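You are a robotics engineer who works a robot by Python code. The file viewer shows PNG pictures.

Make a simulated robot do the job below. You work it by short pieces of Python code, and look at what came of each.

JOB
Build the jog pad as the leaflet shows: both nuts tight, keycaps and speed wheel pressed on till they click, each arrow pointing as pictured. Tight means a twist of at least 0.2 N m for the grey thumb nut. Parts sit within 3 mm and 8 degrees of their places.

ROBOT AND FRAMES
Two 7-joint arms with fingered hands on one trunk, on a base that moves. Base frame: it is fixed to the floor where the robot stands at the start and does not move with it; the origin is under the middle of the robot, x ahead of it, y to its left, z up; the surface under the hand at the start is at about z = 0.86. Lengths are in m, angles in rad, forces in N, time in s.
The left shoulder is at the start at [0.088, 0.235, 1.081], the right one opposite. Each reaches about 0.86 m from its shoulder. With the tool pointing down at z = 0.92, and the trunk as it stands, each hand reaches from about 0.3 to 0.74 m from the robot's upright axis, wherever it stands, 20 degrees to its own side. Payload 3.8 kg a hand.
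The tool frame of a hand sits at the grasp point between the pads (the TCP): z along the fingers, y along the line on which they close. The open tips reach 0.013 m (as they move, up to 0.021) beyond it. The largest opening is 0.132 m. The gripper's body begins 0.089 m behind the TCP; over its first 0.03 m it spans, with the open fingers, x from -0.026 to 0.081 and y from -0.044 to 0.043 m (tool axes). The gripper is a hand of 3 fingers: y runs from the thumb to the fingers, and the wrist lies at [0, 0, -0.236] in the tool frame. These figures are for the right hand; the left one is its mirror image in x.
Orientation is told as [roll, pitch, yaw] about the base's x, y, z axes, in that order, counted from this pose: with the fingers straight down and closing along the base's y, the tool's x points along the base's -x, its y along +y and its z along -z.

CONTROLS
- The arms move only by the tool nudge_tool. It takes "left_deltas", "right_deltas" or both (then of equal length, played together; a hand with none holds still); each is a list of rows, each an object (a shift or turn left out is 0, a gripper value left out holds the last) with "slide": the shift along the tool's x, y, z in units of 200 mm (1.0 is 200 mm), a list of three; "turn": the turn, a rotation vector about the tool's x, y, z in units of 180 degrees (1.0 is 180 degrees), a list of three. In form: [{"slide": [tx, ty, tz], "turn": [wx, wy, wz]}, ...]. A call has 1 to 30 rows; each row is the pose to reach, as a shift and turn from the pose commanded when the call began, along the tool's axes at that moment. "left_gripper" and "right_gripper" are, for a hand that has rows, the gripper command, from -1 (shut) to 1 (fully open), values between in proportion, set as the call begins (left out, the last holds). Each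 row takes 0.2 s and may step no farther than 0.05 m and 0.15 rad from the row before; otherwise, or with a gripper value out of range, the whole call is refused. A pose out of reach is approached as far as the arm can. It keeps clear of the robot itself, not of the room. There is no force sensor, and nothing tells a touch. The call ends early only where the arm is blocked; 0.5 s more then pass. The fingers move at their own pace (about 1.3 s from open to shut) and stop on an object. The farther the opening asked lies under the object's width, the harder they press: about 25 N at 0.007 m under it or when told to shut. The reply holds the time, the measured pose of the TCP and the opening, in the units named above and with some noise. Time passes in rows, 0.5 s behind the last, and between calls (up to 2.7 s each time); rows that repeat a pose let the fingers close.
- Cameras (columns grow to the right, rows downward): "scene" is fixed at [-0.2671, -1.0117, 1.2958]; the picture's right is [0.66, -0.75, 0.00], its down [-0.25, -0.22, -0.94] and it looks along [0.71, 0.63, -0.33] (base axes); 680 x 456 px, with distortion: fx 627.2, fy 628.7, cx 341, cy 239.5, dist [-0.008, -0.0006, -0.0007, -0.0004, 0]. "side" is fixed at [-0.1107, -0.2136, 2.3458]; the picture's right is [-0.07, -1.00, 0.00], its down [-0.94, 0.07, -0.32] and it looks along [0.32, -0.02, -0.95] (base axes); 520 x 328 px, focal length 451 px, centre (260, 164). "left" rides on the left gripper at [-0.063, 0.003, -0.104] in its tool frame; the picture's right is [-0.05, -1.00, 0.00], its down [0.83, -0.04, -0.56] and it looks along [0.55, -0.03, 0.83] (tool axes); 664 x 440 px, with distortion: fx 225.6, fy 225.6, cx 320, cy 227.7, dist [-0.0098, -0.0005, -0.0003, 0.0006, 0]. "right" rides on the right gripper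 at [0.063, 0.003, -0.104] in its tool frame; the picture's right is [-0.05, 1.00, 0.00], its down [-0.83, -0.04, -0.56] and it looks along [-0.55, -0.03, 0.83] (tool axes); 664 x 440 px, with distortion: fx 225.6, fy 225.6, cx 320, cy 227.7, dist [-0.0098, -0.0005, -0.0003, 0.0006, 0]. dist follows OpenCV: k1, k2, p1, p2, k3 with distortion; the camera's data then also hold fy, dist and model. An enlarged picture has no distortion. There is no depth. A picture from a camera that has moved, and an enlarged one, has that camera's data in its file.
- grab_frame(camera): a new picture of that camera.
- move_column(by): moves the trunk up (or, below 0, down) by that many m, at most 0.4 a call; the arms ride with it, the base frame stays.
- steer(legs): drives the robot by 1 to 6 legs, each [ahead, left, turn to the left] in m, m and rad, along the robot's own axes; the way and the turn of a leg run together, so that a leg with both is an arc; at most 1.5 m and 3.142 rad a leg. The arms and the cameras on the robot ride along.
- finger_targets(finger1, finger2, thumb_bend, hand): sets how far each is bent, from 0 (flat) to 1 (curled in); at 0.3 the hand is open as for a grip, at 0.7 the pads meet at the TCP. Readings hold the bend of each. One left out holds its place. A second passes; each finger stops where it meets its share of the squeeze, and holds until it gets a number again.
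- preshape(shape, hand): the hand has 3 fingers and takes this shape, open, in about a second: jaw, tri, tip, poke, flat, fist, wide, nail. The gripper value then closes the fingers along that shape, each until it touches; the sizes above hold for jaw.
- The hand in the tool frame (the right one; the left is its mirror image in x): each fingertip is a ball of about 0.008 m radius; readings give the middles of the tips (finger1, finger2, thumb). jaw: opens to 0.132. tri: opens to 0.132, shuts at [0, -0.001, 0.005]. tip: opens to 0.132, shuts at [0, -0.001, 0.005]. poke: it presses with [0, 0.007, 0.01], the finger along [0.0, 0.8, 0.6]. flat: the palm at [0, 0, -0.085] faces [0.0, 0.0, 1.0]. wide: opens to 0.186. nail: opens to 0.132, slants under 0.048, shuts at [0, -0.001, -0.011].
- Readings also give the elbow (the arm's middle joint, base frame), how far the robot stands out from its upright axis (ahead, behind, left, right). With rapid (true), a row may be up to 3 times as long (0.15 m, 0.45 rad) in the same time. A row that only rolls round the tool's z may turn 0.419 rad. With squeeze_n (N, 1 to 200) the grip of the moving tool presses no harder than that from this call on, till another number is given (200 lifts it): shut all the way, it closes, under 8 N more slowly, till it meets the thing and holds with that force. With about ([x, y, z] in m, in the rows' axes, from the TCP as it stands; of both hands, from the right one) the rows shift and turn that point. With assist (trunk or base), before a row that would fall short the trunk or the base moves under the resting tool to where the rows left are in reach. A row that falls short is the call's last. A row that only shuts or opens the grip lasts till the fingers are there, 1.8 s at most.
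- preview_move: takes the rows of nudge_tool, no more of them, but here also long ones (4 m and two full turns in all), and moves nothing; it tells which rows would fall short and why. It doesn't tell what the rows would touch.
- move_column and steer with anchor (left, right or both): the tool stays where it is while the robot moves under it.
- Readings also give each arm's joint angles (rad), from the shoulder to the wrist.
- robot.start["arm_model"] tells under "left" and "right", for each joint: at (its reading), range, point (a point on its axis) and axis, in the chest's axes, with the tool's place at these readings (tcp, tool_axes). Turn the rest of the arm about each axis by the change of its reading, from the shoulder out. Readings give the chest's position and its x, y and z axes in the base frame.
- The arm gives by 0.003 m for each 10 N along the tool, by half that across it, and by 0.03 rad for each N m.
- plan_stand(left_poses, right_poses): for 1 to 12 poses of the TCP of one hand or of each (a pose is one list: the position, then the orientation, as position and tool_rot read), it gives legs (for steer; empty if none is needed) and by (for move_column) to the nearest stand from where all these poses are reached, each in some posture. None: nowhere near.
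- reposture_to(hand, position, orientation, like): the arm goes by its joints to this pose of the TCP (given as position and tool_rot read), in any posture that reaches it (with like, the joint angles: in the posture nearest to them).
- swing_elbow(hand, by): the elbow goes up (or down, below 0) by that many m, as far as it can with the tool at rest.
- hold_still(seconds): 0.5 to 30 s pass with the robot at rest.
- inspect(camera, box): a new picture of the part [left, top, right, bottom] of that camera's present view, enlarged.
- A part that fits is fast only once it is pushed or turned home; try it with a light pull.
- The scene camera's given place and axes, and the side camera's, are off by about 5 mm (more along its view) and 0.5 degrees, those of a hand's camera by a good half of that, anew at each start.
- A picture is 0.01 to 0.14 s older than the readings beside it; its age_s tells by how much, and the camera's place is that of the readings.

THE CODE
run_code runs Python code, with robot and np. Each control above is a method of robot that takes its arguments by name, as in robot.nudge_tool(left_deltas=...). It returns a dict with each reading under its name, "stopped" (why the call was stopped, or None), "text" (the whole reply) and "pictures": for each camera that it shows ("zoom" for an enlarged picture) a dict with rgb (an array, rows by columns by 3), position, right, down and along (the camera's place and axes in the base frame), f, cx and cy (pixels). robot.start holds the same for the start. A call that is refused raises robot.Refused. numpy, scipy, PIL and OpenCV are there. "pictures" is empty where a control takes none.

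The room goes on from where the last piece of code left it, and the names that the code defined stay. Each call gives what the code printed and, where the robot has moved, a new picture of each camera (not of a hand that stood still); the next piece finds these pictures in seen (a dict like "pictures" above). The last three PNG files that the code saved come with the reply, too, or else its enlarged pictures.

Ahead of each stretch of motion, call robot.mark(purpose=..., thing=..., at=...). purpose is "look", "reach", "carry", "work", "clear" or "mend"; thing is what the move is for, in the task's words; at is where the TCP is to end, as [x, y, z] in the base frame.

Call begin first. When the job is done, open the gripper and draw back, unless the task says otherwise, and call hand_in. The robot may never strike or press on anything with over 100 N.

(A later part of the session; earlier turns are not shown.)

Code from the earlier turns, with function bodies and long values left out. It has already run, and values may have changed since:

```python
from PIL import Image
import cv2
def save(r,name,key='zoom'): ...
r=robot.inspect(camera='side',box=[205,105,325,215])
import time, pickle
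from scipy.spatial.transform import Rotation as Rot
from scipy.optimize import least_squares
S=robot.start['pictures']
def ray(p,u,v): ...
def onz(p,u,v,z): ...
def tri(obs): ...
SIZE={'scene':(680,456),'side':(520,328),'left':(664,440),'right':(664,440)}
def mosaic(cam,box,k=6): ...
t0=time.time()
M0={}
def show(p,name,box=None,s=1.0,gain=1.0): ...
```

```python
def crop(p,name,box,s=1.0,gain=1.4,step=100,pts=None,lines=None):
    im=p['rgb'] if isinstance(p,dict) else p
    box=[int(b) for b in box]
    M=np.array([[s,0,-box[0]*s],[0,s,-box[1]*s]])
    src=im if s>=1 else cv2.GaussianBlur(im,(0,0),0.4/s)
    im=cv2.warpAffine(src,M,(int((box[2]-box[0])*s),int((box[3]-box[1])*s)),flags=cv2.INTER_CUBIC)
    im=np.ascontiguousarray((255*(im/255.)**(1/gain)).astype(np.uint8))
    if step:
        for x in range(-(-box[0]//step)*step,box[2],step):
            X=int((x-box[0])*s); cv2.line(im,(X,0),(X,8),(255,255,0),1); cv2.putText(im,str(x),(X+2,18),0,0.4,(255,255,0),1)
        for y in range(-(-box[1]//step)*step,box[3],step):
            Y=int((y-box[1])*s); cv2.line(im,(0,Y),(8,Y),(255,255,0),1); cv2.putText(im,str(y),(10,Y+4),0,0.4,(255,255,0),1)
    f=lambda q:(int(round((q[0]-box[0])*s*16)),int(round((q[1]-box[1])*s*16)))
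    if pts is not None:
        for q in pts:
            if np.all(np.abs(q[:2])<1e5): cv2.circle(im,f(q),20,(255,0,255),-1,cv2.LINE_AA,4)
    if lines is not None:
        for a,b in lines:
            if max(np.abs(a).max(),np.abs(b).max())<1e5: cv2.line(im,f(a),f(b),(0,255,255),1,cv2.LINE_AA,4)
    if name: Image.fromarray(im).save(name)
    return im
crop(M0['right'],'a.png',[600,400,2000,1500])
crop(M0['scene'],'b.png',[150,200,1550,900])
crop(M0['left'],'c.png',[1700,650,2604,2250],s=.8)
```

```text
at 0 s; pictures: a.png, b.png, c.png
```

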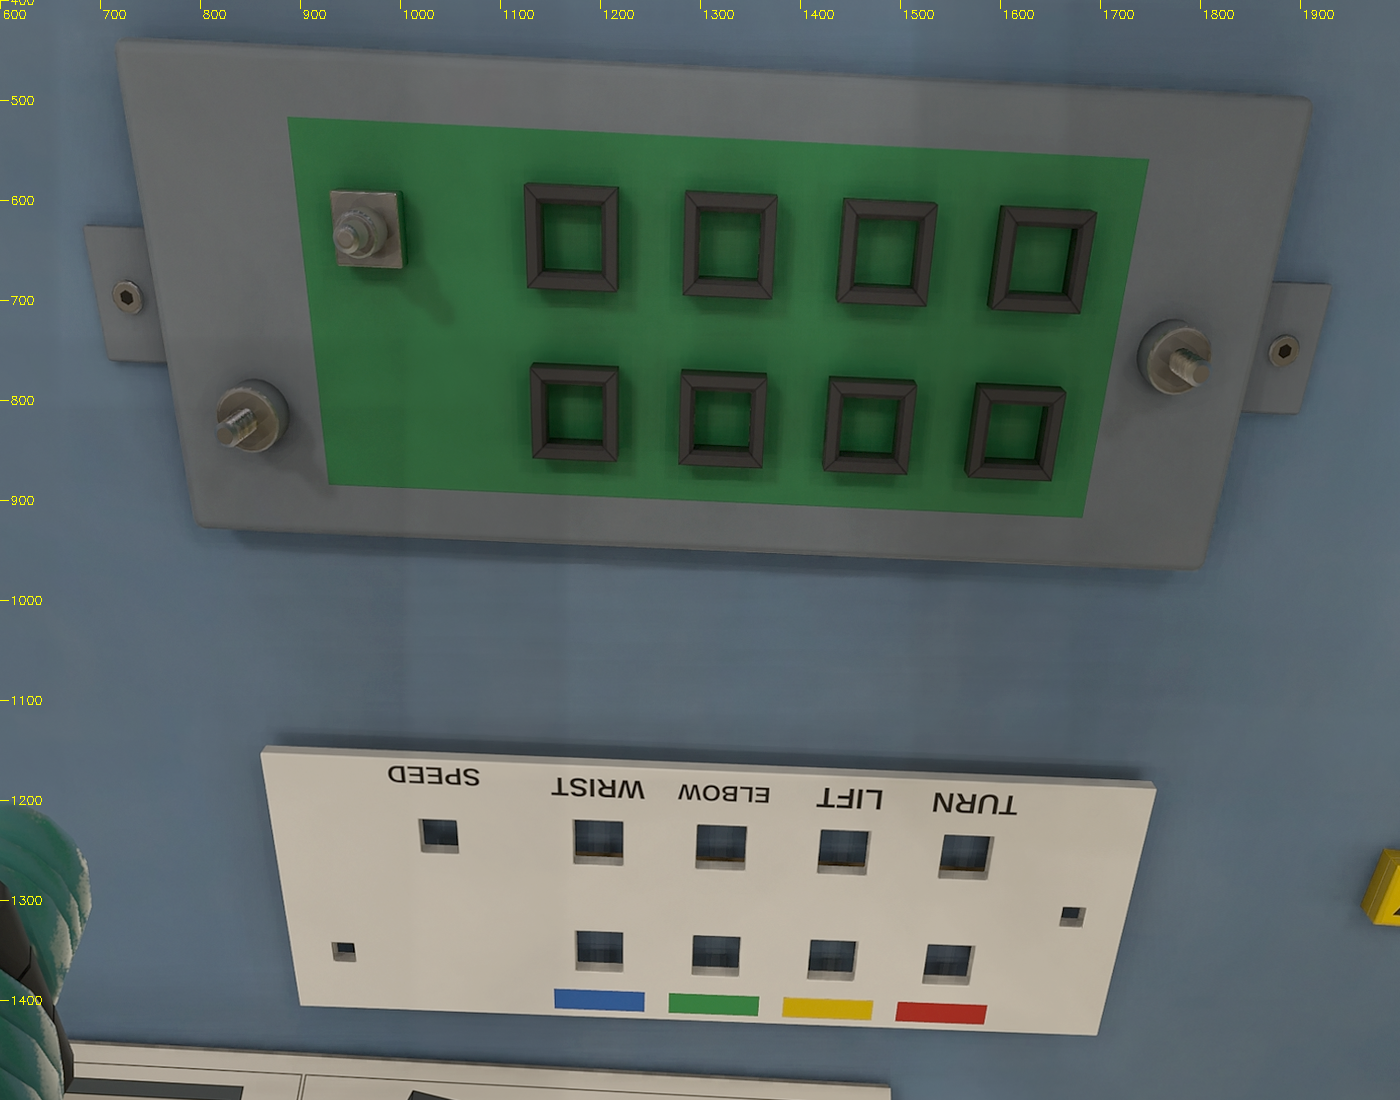

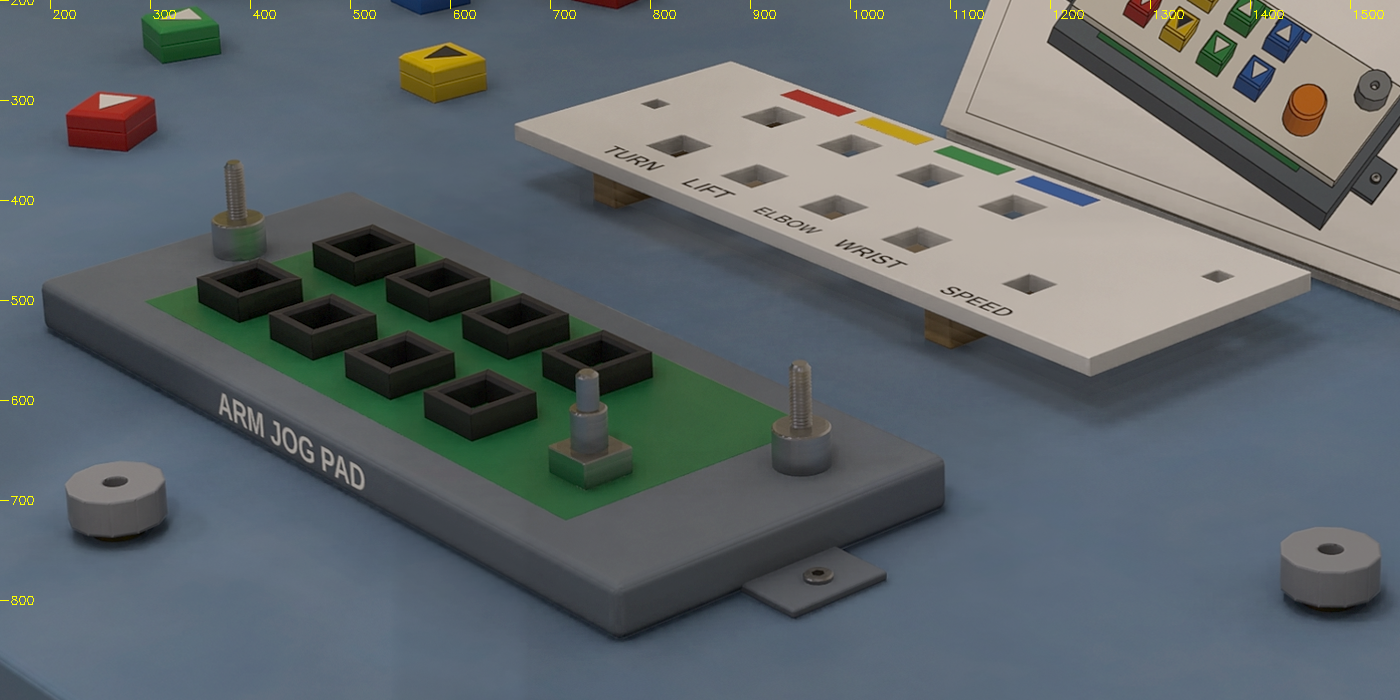

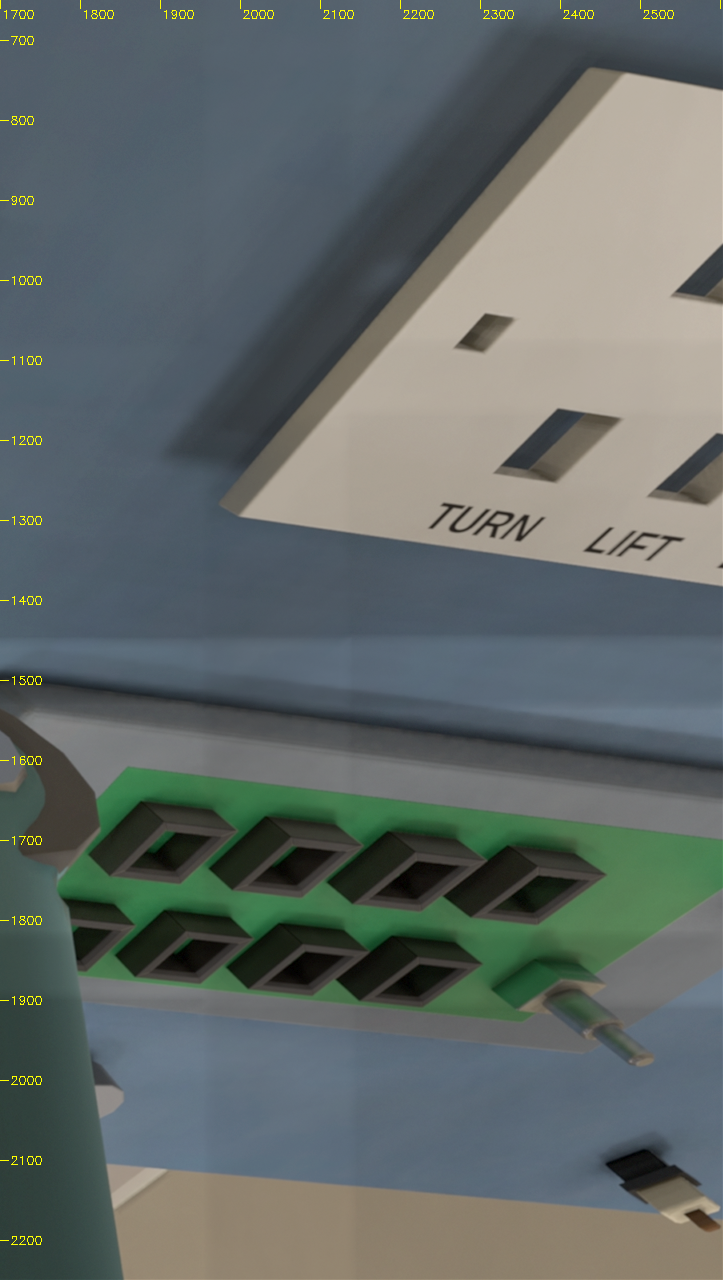

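```python
OB={'right':dict(pNR=(888,517),pNL=(1749,559),pFL=(1683,917),pFR=(929,884),tNR=(861,1153),tNL=(1756,1189),tFL=(1697,1435),tFR=(901,1405),hL=(1672.5,1316),hR=(943.5,1351),hS=(1039,1236),stL=(1799,776),stR=(828,836),shaft=(945,637),scR=(727,697),scL=(1884.5,751.5),nutA=(1347,150),nutB=(449,1033),sw1=(3138,473),sw2=(2836,1196),sw6=(158,1558),sw7=(163,1688),wheel=(1942,1801),re2=(2283,970),gr2=(374,1223),re1=(2039,1560)),
'scene':dict(pNL=(295,502),pNR=(716,719),tNL=(665,325),tFL=(881,262),tFR=(1460,473),tNR=(1240,558),hL=(805,304),hR=(1367.5,476),hS=(1179.5,484),stL=(383,362),stR=(950,564),shaft=(737,573),scR=(968,773),nutA=(264.5,681.5),nutB=(1480,749),re2=(266,299.5),ye2=(596,252),gr1=(336,215)),
'left':dict(tFL=(2482.5,740),tNL=(2000,1295),hL=(2305.6,1066),pFL=(1860,1609),pNR=(2355,1926),shaft=(2505,1976),sw1=(391,1832),sw2=(186,1111),sw3=(620,803),sw4=(916,257),re2=(1112,1484),gr1=(908,1138),ye2=(1596,974),bl1=(1224,484)),
'side':{k:(u/.75,v/.75) for k,(u,v) in dict(pNL=(607.5,629),pNR=(877,633.5),pFL=(611,524.5),tNL=(569,427),tFL=(573,320),tFR=(912,325),hL=(592.5,373.5),scL=(547.5,580),nutA=(737,722),nutB=(1062.5,474),wheel=(408,108),sw1=(195.5,658.5),sw2=(155.5,435.5),sw3=(241.5,369),sw6=(1255.5,240),sw7=(1283.5,164),sw5=(1228.5,765.5),re2=(391,514),gr1=(316,432),ye2=(448.5,381),bl1=(344,317.5),re1=(404.5,258),gr2=(1113.5,399)).items()}}
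def corr(p,x):
    R=Rot.from_rotvec(x[3:]).as_matrix(); q=dict(p)
    q['position']=p['position']+x[:3]
    A=np.stack([p['right'],p['down'],p['along']],1); U,_,V=np.linalg.svd(A); A=R@U@V
    q['right'],q['down'],q['along']=A.T
    return q
def proj(p,X):
    d=np.asarray(X,float)-p['position']; z=d@p['along']
    return np.stack([p['cx']+p['f']*(d@p['right'])/z,p['cy']+p.get('fy',p['f'])*(d@p['down'])/z],-1)
names=sorted({n for c in OB.values() for n in c if sum(n in d for d in OB.values())>1})
cams=list(OB)
X0=np.array([tri([(M0[c],*OB[c][n]) for c in cams if n in OB[c]])[0] for n in names])
def res(x):
    P=x[24:].reshape(-1,3); r=[]
    for i,c in enumerate(cams):
        q=corr(M0[c],x[6*i:6*i+6]); k=1 if c in('scene','side') else .55
        r+=[x[6*i:6*i+3]/(.004*k),x[6*i+3:6*i+6]/(.006*k)]
        for n,uv in OB[c].items():
            if n in names: r.append((proj(q,P[names.index(n)])-uv)/1.2)
    for g in (['pNR','pNL','pFL'],['tNL','tNR','tFL','tFR','hL','hR','hS'],['re2','gr1','ye2','bl1','re1','gr2'],['sw1','sw2','sw3','sw6','sw7'],['nutA','nutB']):
        z=P[[names.index(n) for n in g],2]; r.append((z-z.mean())/.0002)
    return np.concatenate(r)
s=least_squares(res,np.r_[np.zeros(24),X0.ravel()],loss='soft_l1',x_scale=.001)
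print(s.cost,len(s.fun)); print(s.x[:24].reshape(4,6))
P0=dict(zip(names,s.x[24:].reshape(-1,3)))
C0={c:corr(M0[c],s.x[6*i:6*i+6]) for i,c in enumerate(cams)}; CX0={c:s.x[6*i:6*i+6] for i,c in enumerate(cams)}
for n in names: print(n,P0[n],{c:np.round(proj(C0[c],P0[n])-OB[c][n],1).tolist() for c in cams if n in OB[c]})
```

```text
23.4425665796851 203
[[ 0.0024 -0.003   0.0034 -0.0061  0.0043 -0.0003]
 [-0.0051  0.0013 -0.0002  0.0035  0.0025 -0.002 ]
 [-0.0015  0.0013 -0.0019  0.0035 -0.0004  0.0028]
 [ 0.0021  0.0009 -0.0011 -0.0002 -0.005  -0.0024]]
bl1 [0.6048 0.0518 0.873 ] {'left': [0.1, 0.0], 'side': [-0.7, 0.2]}
gr1 [0.5087 0.0745 0.873 ] {'scene': [-1.3, 0.3], 'left': [0.3, -0.1], 'side': [-0.1, -1.0]}
gr2 [ 0.4881 -0.551   0.873 ] {'right': [0.2, -0.2], 'side': [0.4, -0.3]}
hL [ 0.5372 -0.1439  0.881 ] {'right': [0.4, 0.7], 'scene': [1.8, 0.7], 'left': [-0.2, 0.2], 'side': [-0.2, 0.6]}
hR [ 0.5392 -0.3792  0.881 ] {'right': [0.0, 0.3], 'scene': [-0.1, 0.4]}
hS [ 0.4988 -0.3412  0.881 ] {'right': [-0.1, 0.1], 'scene': [-0.2, -0.1]}
nutA [ 0.2513 -0.2361  0.8729] {'right': [0.2, -0.2], 'scene': [0.3, 0.1], 'side': [0.2, -0.1]}
nutB [ 0.429  -0.5025  0.8729] {'right': [-0.1, -0.4], 'scene': [0.2, -0.0], 'side': [-0.5, -0.7]}
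pFL [ 0.413  -0.1514  0.8752] {'right': [-0.2, -0.2], 'left': [-0.2, -0.5], 'side': [0.2, 0.2]}
pNL [ 0.3296 -0.1438  0.8751] {'right': [-0.2, -0.0], 'scene': [0.1, -0.6], 'side': [-0.3, 0.5]}
pNR [ 0.3109 -0.3466  0.8751] {'right': [-0.1, 0.7], 'scene': [-0.1, 0.1], 'left': [-0.3, 1.0], 'side': [0.3, -0.2]}
re1 [0.654  0.0021 0.873 ] {'right': [-0.1, -0.2], 'side': [-0.1, -0.2]}
re2 [0.4361 0.0173 0.873 ] {'right': [0.6, -1.8], 'scene': [-1.6, -0.4], 'left': [1.1, -1.8], 'side': [0.1, -1.0]}
scL [ 0.376  -0.0997  0.8632] {'right': [0.0, 0.0], 'side': [0.0, 0.1]}
scR [ 0.3478 -0.4004  0.8634] {'right': [-0.1, 0.1], 'scene': [-0.1, 0.1]}
shaft [ 0.3339 -0.3309  0.9038] {'right': [-0.1, 0.3], 'scene': [-0.9, 0.3], 'left': [0.3, -0.1]}
stL [ 0.3729 -0.134   0.9043] {'right': [0.5, -0.7], 'scene': [2.7, -0.0]}
stR [ 0.3751 -0.3684  0.9035] {'right': [-0.3, 0.5], 'scene': [-0.6, 0.2]}
sw1 [0.3284 0.1639 0.8826] {'right': [0.3, 0.0], 'left': [0.4, -0.4], 'side': [-0.1, 0.0]}
sw2 [0.5106 0.1965 0.8826] {'right': [-5.1, 1.0], 'left': [-1.1, 1.2], 'side': [0.4, 0.1]}
sw3 [0.5621 0.1296 0.8826] {'left': [-0.2, 0.1], 'side': [1.4, -0.4]}
sw6 [ 0.6128 -0.6812  0.8827] {'right': [0.1, -0.4], 'side': [0.2, -0.4]}
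sw7 [ 0.6787 -0.7148  0.8826] {'right': [0.2, 0.3], 'side': [0.3, 0.5]}
tFL [ 0.5847 -0.1314  0.881 ] {'right': [0.2, -0.0], 'scene': [0.7, -0.0], 'left': [-0.2, -0.1], 'side': [0.5, 0.2]}
tFR [ 0.5597 -0.3979  0.881 ] {'right': [-0.2, -0.2], 'scene': [0.4, -0.6], 'side': [-0.9, 0.5]}
tNL [ 0.4933 -0.1231  0.881 ] {'right': [0.2, -0.1], 'scene': [0.4, -0.2], 'left': [0.1, 0.0], 'side': [-0.5, 0.9]}
tNR [ 0.4687 -0.3895  0.8809] {'right': [-0.4, 0.3], 'scene': [-0.4, -0.4]}
wheel [ 0.7943 -0.0034  0.8689] {'right': [0.1, -0.1], 'side': [0.1, -0.1]}
ye2 [ 0.5432 -0.0299  0.873 ] {'scene': [-0.1, -0.0], 'left': [0.1, -0.1], 'side': [-0.4, 0.4]}
at 0 s; pictures: none, as the robot has not moved
```

```python
from scipy.ndimage import map_coordinates
def boxedges(b,which='all'):
    cx,cy,z0,z1,hx,hy=b[:6]
    c=[(cx-hx,cy-hy),(cx+hx,cy-hy),(cx+hx,cy+hy),(cx-hx,cy+hy)]; E=[]
    for i in range(4):
        a,d=c[i],c[(i+1)%4]
        if 't' in which or which=='all': E.append([(*a,z1),(*d,z1)])
        if 'b' in which or which=='all': E.append([(*a,z0),(*d,z0)])
        if 'v' in which or which=='all': E.append([(*a,z0),(*a,z1)])
    return E
def occluded(Pl,ol,boxes,eps=1.5e-4):
    # Pl Nx3 local points, ol camera in local
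    d=ol-Pl; occ=np.zeros(len(Pl),bool)
    d=np.where(np.abs(d)<1e-9,1e-9,d)
    for cx,cy,z0,z1,hx,hy in boxes:
        lo=np.array([cx-hx,cy-hy,z0])+eps; hi=np.array([cx+hx,cy+hy,z1])-eps
        t1=(lo-Pl)/d;t2=(hi-Pl)/d
        tn=np.minimum(t1,t2).max(1);tf=np.maximum(t1,t2).min(1)
        occ|=(tn<tf)&(tf>0)&(tn<1)
    return occ
def poseT(v):
    T=np.eye(4);T[:3,3]=v[:3]
    T[:3,:3]=Rot.from_euler('xyz',[v[4] if len(v)>4 else 0,v[5] if len(v)>5 else 0,v[3]]).as_matrix(); return T
def app(T,P): return np.asarray(P)@T[:3,:3].T+T[:3,3]
def gimg(p):
    if '_g' not in p: p['_g']=cv2.GaussianBlur(np.sqrt(p['rgb'].astype(np.float32)*255),(0,0),0.9)
    return p['_g']
def measure(p,E,boxes,T,w=6,sp=7,thr=3.,mask=None,extra=None):
    # returns edge idx, t, measured pixel, normal, strength
    E=np.asarray(E,float); Ew=app(T,E); e2=proj(p,Ew); H,W=p['rgb'].shape[:2]
    ok=(((Ew-p['position'])@p['along'])>0.01).all(1)
    L=np.linalg.norm(e2[:,1]-e2[:,0],axis=1); I=[];Tt=[]
    for i in np.where(ok&(L>5))[0]:
        n=int(np.clip(L[i]/sp,1,40)); I+=[i]*n; Tt+=list(0.12+0.76*(np.arange(n)+.5)/n)
    if not I: return None
    I=np.array(I);Tt=np.array(Tt)
    Pl=E[I,0]+(E[I,1]-E[I,0])*Tt[:,None]; uv=proj(p,app(T,Pl))
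    k=(uv[:,0]>w+3)&(uv[:,0]<W-w-4)&(uv[:,1]>w+3)&(uv[:,1]<H-w-4)
    k&=~occluded(Pl,app(np.linalg.inv(T),p['position']),boxes)
    if extra is not None: k&=~extra(app(T,Pl),p['position'])
    mask=p.get('mask') if mask is None else mask
    if mask is not None: k&=~mask[uv[:,1].clip(0,H-1).astype(int),uv[:,0].clip(0,W-1).astype(int)]
    I,Tt,uv=I[k],Tt[k],uv[k]
    if len(I)==0: return None
    tg=(e2[I,1]-e2[I,0])/L[I,None]; nr=np.stack([-tg[:,1],tg[:,0]],1)
    ss=np.arange(-w-1,w+1.01,.5); g=gimg(p); prof=0
    for a in (-2,0,2):
        q=uv[:,None]+nr[:,None]*ss[None,:,None]+tg[:,None]*a
        prof=prof+np.stack([map_coordinates(g[...,c],[q[...,1],q[...,0]],order=1,mode='nearest') for c in range(3)],-1)/3
    G=np.linalg.norm(prof[:,2:]-prof[:,:-2],axis=-1); s2=ss[1:-1]
    pk=np.zeros_like(G,bool); pk[:,1:-1]=(G[:,1:-1]>=G[:,:-2])&(G[:,1:-1]>G[:,2:])
    sc=np.sqrt(G)*pk*np.exp(-.5*(s2/(w*.6))**2); j=sc.argmax(1).clip(1,len(s2)-2); a=np.arange(len(j))
    y0,y1,y2=G[a,j-1],G[a,j],G[a,j+1]; off=s2[j]+.5*np.clip(.5*(y0-y2)/np.minimum(y0-2*y1+y2,-1e-6),-1,1)
    k=(y1>thr)&(sc.max(1)>0)
    return dict(I=I[k],T=Tt[k],uv=(uv+nr*off[:,None])[k],nr=nr[k],g=y1[k],n=len(k))
def eres(p,E,T,m):
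    E=np.asarray(E,float); Pl=E[m['I'],0]+(E[m['I'],1]-E[m['I'],0])*m['T'][:,None]
    return ((proj(p,app(T,Pl))-m['uv'])*m['nr']).sum(1)
def vislines(p,E,boxes,T,n=8):
    E=np.asarray(E,float); t=np.linspace(0,1,n+1); P=E[:,None,0]+(E[:,1]-E[:,0])[:,None]*t[None,:,None]
    mid=(P[:,1:]+P[:,:-1])/2; oc=occluded(mid.reshape(-1,3),app(np.linalg.inv(T),p['position']),boxes).reshape(len(E),n)
    uv=proj(p,app(T,P)); return [(uv[i,j],uv[i,j+1]) for i in range(len(E)) for j in range(n) if not oc[i,j]]
yaw0=-np.radians(5.27); Ttmp=poseT([*(P0['scL']+P0['scR'])[:2]/2,0,yaw0]); Ti=np.linalg.inv(Ttmp)
print(Ttmp[:3,3])
for n in ['pNR','pNL','pFL','stL','stR','shaft','scL','scR','tNL','tNR','tFL','tFR','hL','hR','hS']: print(n,app(Ti,P0[n])*1000)
R_,S_=C0['right'],C0['scene']
def t2(a,b): 
    X,e=tri([(R_,a[0]+600,a[1]+400),(S_,b[0]+150,b[1]+200)]); return app(Ti,X)*1000,np.round(np.array(e)*1000,2)
print('sock near-row right: NR',t2((524,183),(472,417)),'NL',t2((619,187),(424,392)),'FR',t2((527,288),(536,395)))
print('sock near-row left NL',t2((1097,211),(197,279)))
print('sock far-row right FR',t2((533,458),(652,355)))
print('tray corner NR',t2((119,41),(620,587)))
zs=t2((524,183),(472,417))[0][2]/1000
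for q in [(542,201),(601,203),(602,271),(543,269),(1000,206),(1080,313),(975,384),(1052,481)]: print(q,app(Ti,onz(R_,q[0]+600,q[1]+400,zs))*1000)
for q in [(574,818),(623,865),(576,930),(622,971),(942,835),(988,879),(928,943),(969,984),(1061,906),(1082,926),(419,818),(459,853)]: print(q,app(Ti,onz(R_,q[0]+600,q[1]+400,.881))*1000)
crop(M0['scene'],'a.png',[700,980,1250,1440],s=2,step=50)
```

```text
[ 0.3619 -0.2501  0.    ]
pNR [ -41.9548 -100.792   875.0598]
pNL [-41.9302 102.8819 875.0549]
pFL [ 41.7763 102.9795 875.1646]
stL [  0.2511 116.5553 904.2945]
stR [  24.03   -116.664   903.4675]
shaft [-20.4547 -83.0919 903.7511]
scL [  0.236  151.0243 863.1871]
scR [  -0.236  -151.0243  863.3835]
tNL [119.1406 138.5345 880.9671]
tNR [ 119.0819 -129.0546  880.9298]
tFL [210.9367 138.6785 881.045 ]
tFR [ 210.4823 -129.0497  880.9613]
hL [164.821  121.8494 881.0343]
hR [ 188.3783 -112.32    881.0152]
hS [144.6154 -78.1602 880.9766]
sock near-row right: NR (array([-31.1118, -45.0483, 882.2675]), array([0.29, 0.29])) NL (array([-31.1158, -22.7199, 882.4782]), array([0.42, 0.42])) FR (array([ -9.1883, -44.9616, 882.0844]), array([0.19, 0.19]))
sock near-row left NL (array([-31.1613,  90.8745, 882.6136]), array([0.02, 0.02]))
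sock far-row right FR (array([ 30.8862, -44.9511, 881.9976]), array([0.16, 0.16]))
tray corner NR (array([ -54.7464, -138.4546,  873.6086]), array([0.73, 0.73]))
(542, 201) [-27.8252 -40.77   882.2675]
(601, 203) [-27.9843 -26.7855 882.2675]
(602, 271) [-13.5344 -26.6585 882.2675]
(543, 269) [-13.3787 -40.9907 882.2675]
(1000, 206) [-31.2427  67.8109 882.2675]
(1080, 313) [ -9.1148  91.0642 882.2675]
(975, 384) [  8.2194  67.59   882.2675]
(1052, 481) [ 31.0678  91.2399 882.2675]
(574, 818) [136.5299 -36.4383 881.    ]
(623, 865) [152.2872 -21.4787 881.    ]
(576, 930) [176.8744 -36.5638 881.    ]
(622, 971) [192.0939 -21.7686 881.    ]
(942, 835) [137.4532  76.3869 881.    ]
(988, 879) [152.2921  92.8038 881.    ]
(928, 943) [176.8045  77.0302 881.    ]
(969, 984) [192.1657  92.5228 881.    ]
(1061, 906) [161.0771 117.3789 881.    ]
(1082, 926) [168.194  125.4241 881.    ]
(419, 818) [138.5938 -83.7567 881.    ]
(459, 853) [150.2576 -72.3419 881.    ]
Traceback (most recent call last):
  File "code11", line 77, in <module>
    crop(M0['scene'],'a.png',[700,980,1250,1440],s=2,step=50)
    ~~~~^^^^^^^^^^^^^^^^^^^^^^^^^^^^^^^^^^^^^^^^^^^^^^^^^^^^^
  File "code9", line 7, in crop
    im=cv2.warpAffine(src,M,(int((box[2]-box[0])*s),int((box[3]-box[1])*s)),flags=cv2.INTER_CUBIC)
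cv2.error: OpenCV(4.12.0) /io/opencv/modules/imgproc/src/imgwarp.cpp:2729: error: (-215:Assertion failed) (M0.type() == CV_32F || M0.type() == CV_64F) && M0.rows == 2 && M0.cols == 3 in function 'warpAffine'
at 0 s; pictures: none, as the robot has not moved
```

```python
_crop=crop
def crop(p,name,box,s=1.0,**k): return _crop(p,name,box,float(s),**k)
crop(M0['scene'],'a.png',[740,1000,1220,1420],s=2,step=50)
crop(M0['left'],'b.png',[100,100,1400,1250],s=1,step=100)
crop(M0['scene'],'c.png',[640,500,1060,760],s=3,step=50)
```

```text
at 0 s; pictures: a.png, b.png, c.png
```

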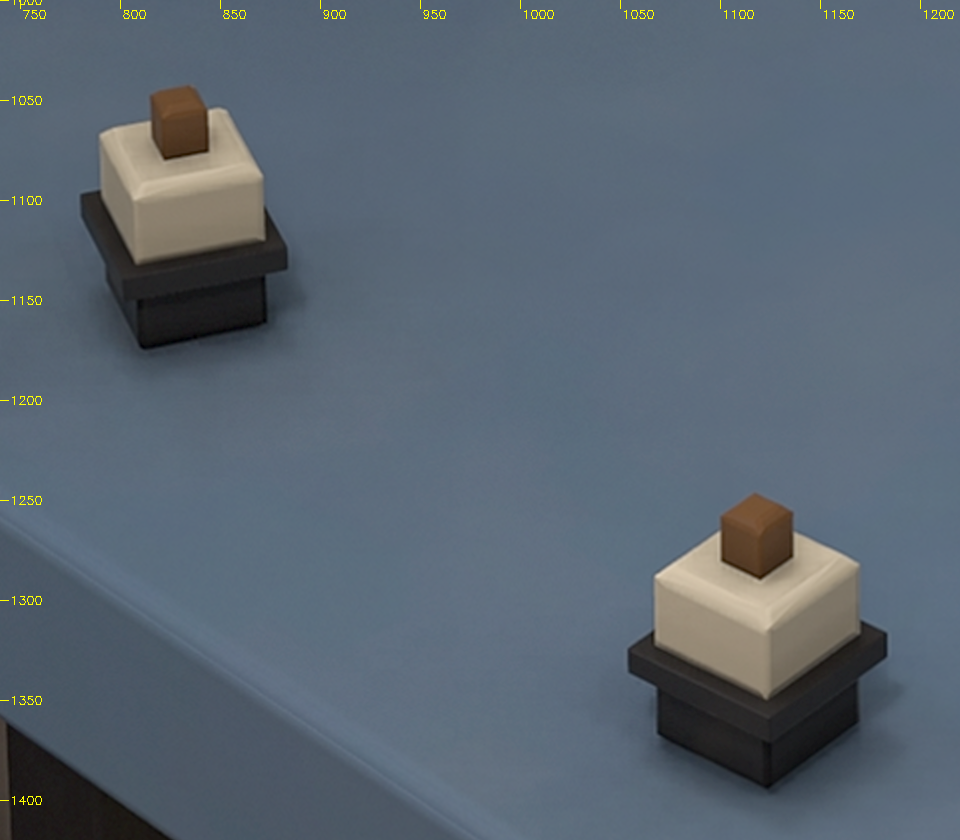

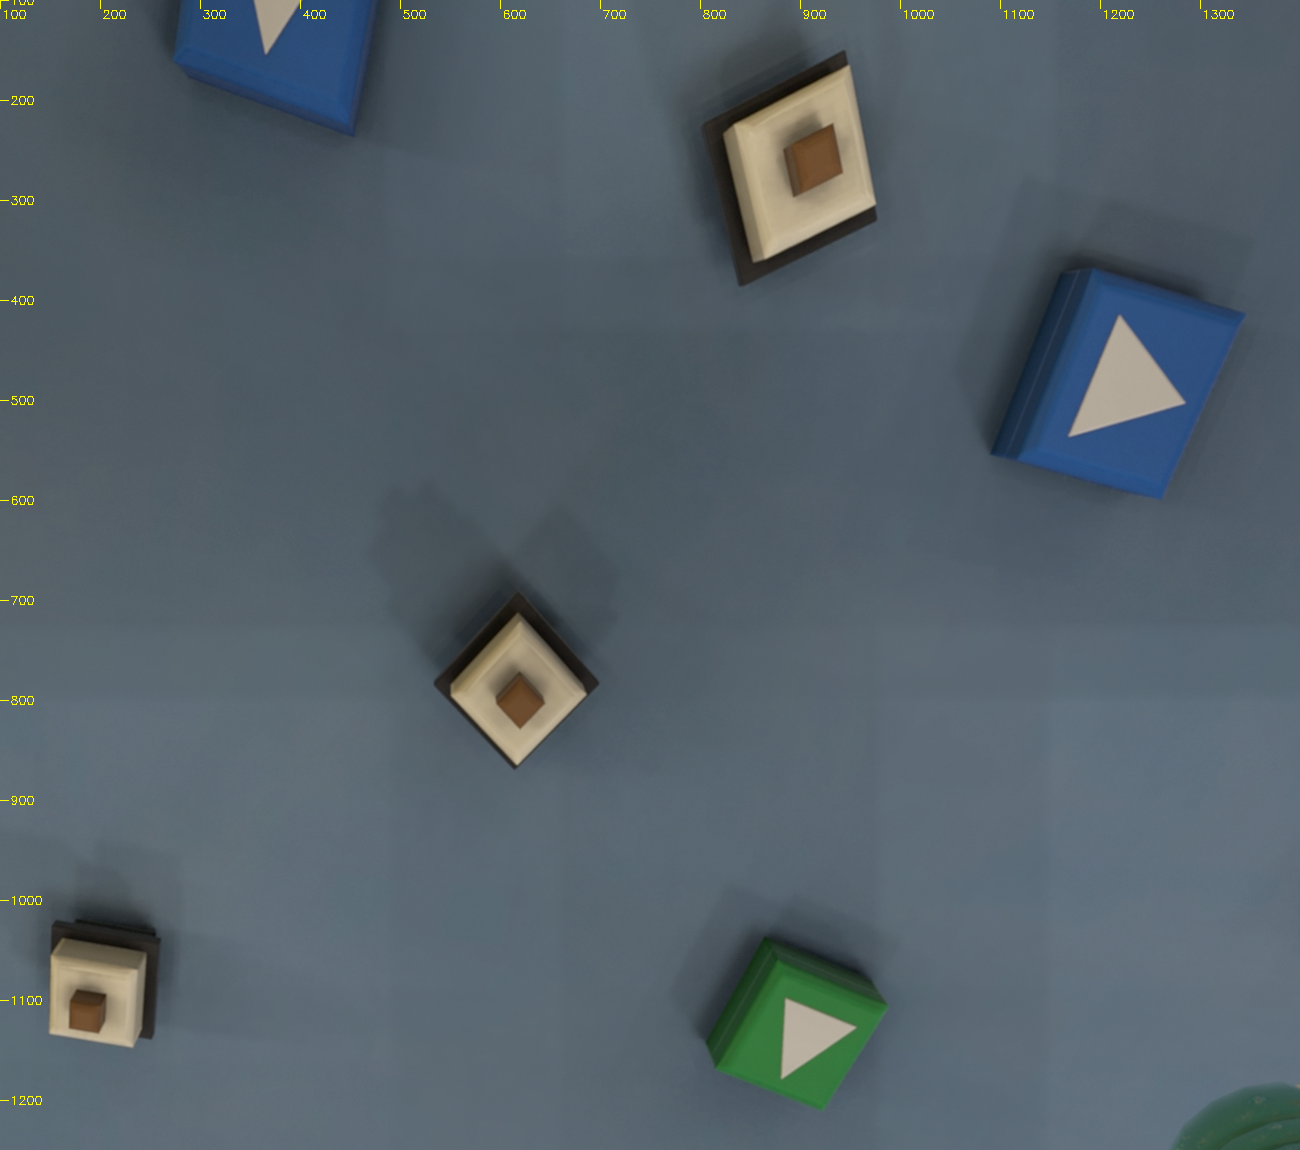

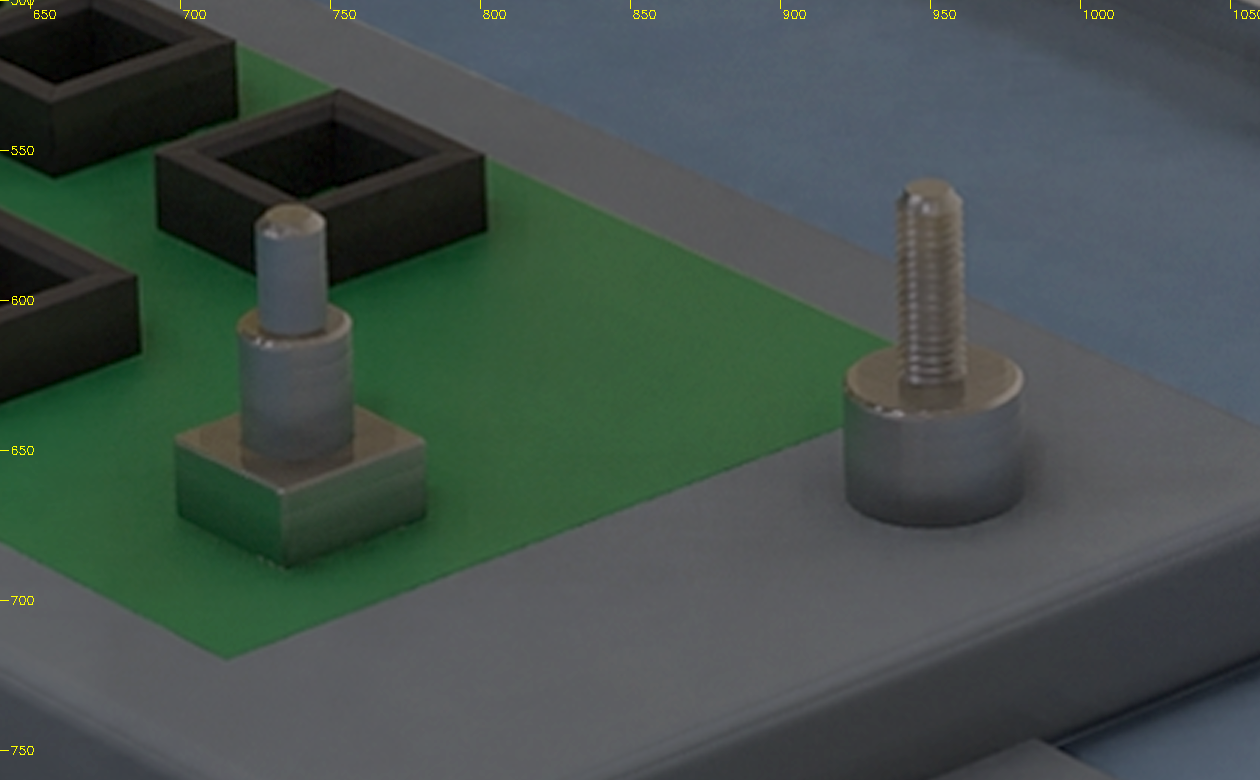

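```python
D=dict(zt=.860, sl=.00685,sf=.00875,sc=.00695,ss=.0025,sz1=.007,sz2=.010,sz3=.018,sz4=.023,
       ch=.012,cz=.013,ct=.0055,cb=.0045,cw=.0058,
       tz=.015,kz=.0222,ko=.011,ki=.0071,kx=.020,ky0=.0797,kp=.038,px=.0418,py0=-.1008,py1=.1029,
       lx=.0458,ly=.1338,lt=.005,lh=.0076,lky0=.0797)
def m_switch(D):
    B=[(0,0,0,D['sz1'],D['sl'],D['sl']),(0,0,D['sz1'],D['sz2'],D['sf'],D['sf']),(0,0,D['sz2'],D['sz3'],D['sc'],D['sc']),(0,0,D['sz3'],D['sz4'],D['ss'],D['ss'])]
    return boxedges(B[0],'bv')+boxedges(B[1],'tbv')+boxedges(B[2],'tbv')+boxedges(B[3],'tbv'),B
def m_cap(D):
    B=[(0,0,0,D['cz'],D['ch'],D['ch'])]; z=D['cz']
    a,b,c=(D['ct'],0,z),(-D['cb'],D['cw'],z),(-D['cb'],-D['cw'],z)
    return boxedges(B[0],'tbv')+[[a,b],[b,c],[c,a]],B
def sockxy(D,r,c): return (D['kx'] if r==0 else -D['kx'], D['ky0']-c*D['kp'])   # r0 far row, c0 left (red)
def m_tray(D):
    B=[];E=[]
    for r in (0,1):
        for c in range(4):
            x,y=sockxy(D,r,c); b=(x,y,D['tz'],D['kz'],D['ko'],D['ko']); B.append(b); E+=boxedges(b,'tbv')
    pc=(0,(D['py0']+D['py1'])/2,D['tz']-.001,D['tz'],D['px'],(D['py1']-D['py0'])/2); E+=boxedges(pc,'t')
    B+=[(0,.1166,.015,.0255,.007,.007),(.024,-.1166,.015,.0255,.007,.007),(0,.1166,.015,.045,.003,.003),(.024,-.1166,.015,.045,.003,.003),(-.02,-.083,.015,.023,.008,.008),(-.02,-.083,.015,.044,.004,.004)]
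    return E,B
D.update(hs=.0058,hb=.0039,hLy=.1168,hRx=.024,hRy=-.1170,hSy=-.083)
def m_plate(D):
    b=(0,0,-D['lt'],0,D['lx'],D['ly']); E=boxedges(b,'tbv')
    for r in (0,1):
        for c in range(4):
            x,y=sockxy(D,r,c); E+=boxedges((x,y-D['ky0']+D['lky0'],0,0,D['lh'],D['lh']),'t')
    E+=boxedges((0,D['hLy'],0,0,D['hb'],D['hb']),'t')+boxedges((D['hRx'],D['hRy'],0,0,D['hb'],D['hb']),'t')+boxedges((-D['kx'],D['hSy'],0,0,D['hs'],D['hs']),'t')
    return E,[b]
MOD=dict(sw=m_switch,cap=m_cap,tray=m_tray,plate=m_plate)
def handmask(p):
    im=cv2.GaussianBlur(p['rgb'],(0,0),2); h=cv2.cvtColor(im,cv2.COLOR_RGB2HSV)
    m=((h[...,0]>76)&(h[...,0]<96)&(h[...,1]>70)).astype(np.uint8)
    m=cv2.morphologyEx(m,cv2.MORPH_OPEN,np.ones((7,7),np.uint8))
    return cv2.dilate(m,np.ones((17,17),np.uint8))>0
for c in M0: M0[c]['mask']=handmask(M0[c]); gimg(M0[c]); C0[c]=corr(M0[c],CX0[c])
OBJ={'tray':['tray',np.array([.3619,-.2501,0,yaw0])],'plate':['plate',np.array([*np.mean([P0[k] for k in('tNL','tNR','tFL','tFR')],0)[:2],.021,yaw0])]}
sd=C0['side']
ini=dict(P0); ini['sw4']=onz(C0['left'],916,257,.8826); ini['sw5']=onz(C0['scene'],1118,1256,.8826); ini['sw8']=onz(C0['scene'],829,1048,.8826)
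ini['ye1']=onz(sd,309.5/.75,202/.75,.873); ini['bl2']=onz(C0['left'],385,62,.873)
def objT(v,D): return poseT([v[0],v[1],v[2]+D['zt'],*v[3:]])
def score(kind,v,views,w=3):
    E,B=MOD[kind](D); T=objT(v,D); s=0
    for p in views:
        m=measure(p,E,B,T,w=w,sp=4)
        if m is not None and len(m['I']): s+=(np.sqrt(m['g'])*np.exp(-.5*(eres(p,E,T,m)/1.5)**2)).sum()
    return s
for n in ['sw%d'%i for i in range(1,9)]+['re1','re2','ye1','ye2','gr1','gr2','bl1','bl2']:
    kind='sw' if n[0]=='s' else 'cap'
    ys=np.radians(np.arange(0,90 if kind=='sw' else 360,4))
    sc=[score(kind,[*ini[n][:2],0,y],C0.values(),w=4) for y in ys]
    OBJ[n]=[kind,np.array([*ini[n][:2],0,ys[np.argmax(sc)]])]; print(n,OBJ[n][1][:2],np.degrees(OBJ[n][1][3]).round(),np.round(max(sc)),np.round(np.median(sc)))
def overlay(p,names=None):
    L=[]
    for n,(k,v) in OBJ.items():
        if names is None or n in names:
            E,B=MOD[k](D); T=objT(v,D)
            if (T[:3,3]-p['position'])@p['along']>.02: L+=vislines(p,E,B,T)
    return L
crop(C0['side'],'a.png',[100,150,1800,1120],lines=overlay(C0['side']))
crop(C0['left'],'b.png',[100,0,1900,1900],s=.7,lines=overlay(C0['left']))
```

```text
sw1 [0.3284 0.1639] 72.0 2111.0 1081.0
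sw2 [0.5106 0.1965] 84.0 2380.0 1392.0
sw3 [0.5621 0.1296] 48.0 1890.0 1060.0
sw4 [0.6249 0.0998] 28.0 1442.0 853.0
sw5 [ 0.1901 -0.5932] 4.0 853.0 546.0
sw6 [ 0.6128 -0.6812] 72.0 1545.0 931.0
sw7 [ 0.6787 -0.7148] 68.0 1382.0 911.0
sw8 [ 0.2075 -0.4955] 72.0 811.0 639.0
re1 [0.654  0.0021] 96.0 885.0 602.0
re2 [0.4361 0.0173] 200.0 909.0 664.0
ye1 [0.7105 0.078 ] 124.0 459.0 337.0
ye2 [ 0.5432 -0.0299] 172.0 1204.0 692.0
gr1 [0.5087 0.0745] 164.0 673.0 508.0
gr2 [ 0.4881 -0.551 ] 128.0 717.0 390.0
bl1 [0.6048 0.0518] 260.0 830.0 467.0
bl2 [0.6402 0.1636] 284.0 469.0 294.0
at 0 s; pictures: a.png, b.png
```

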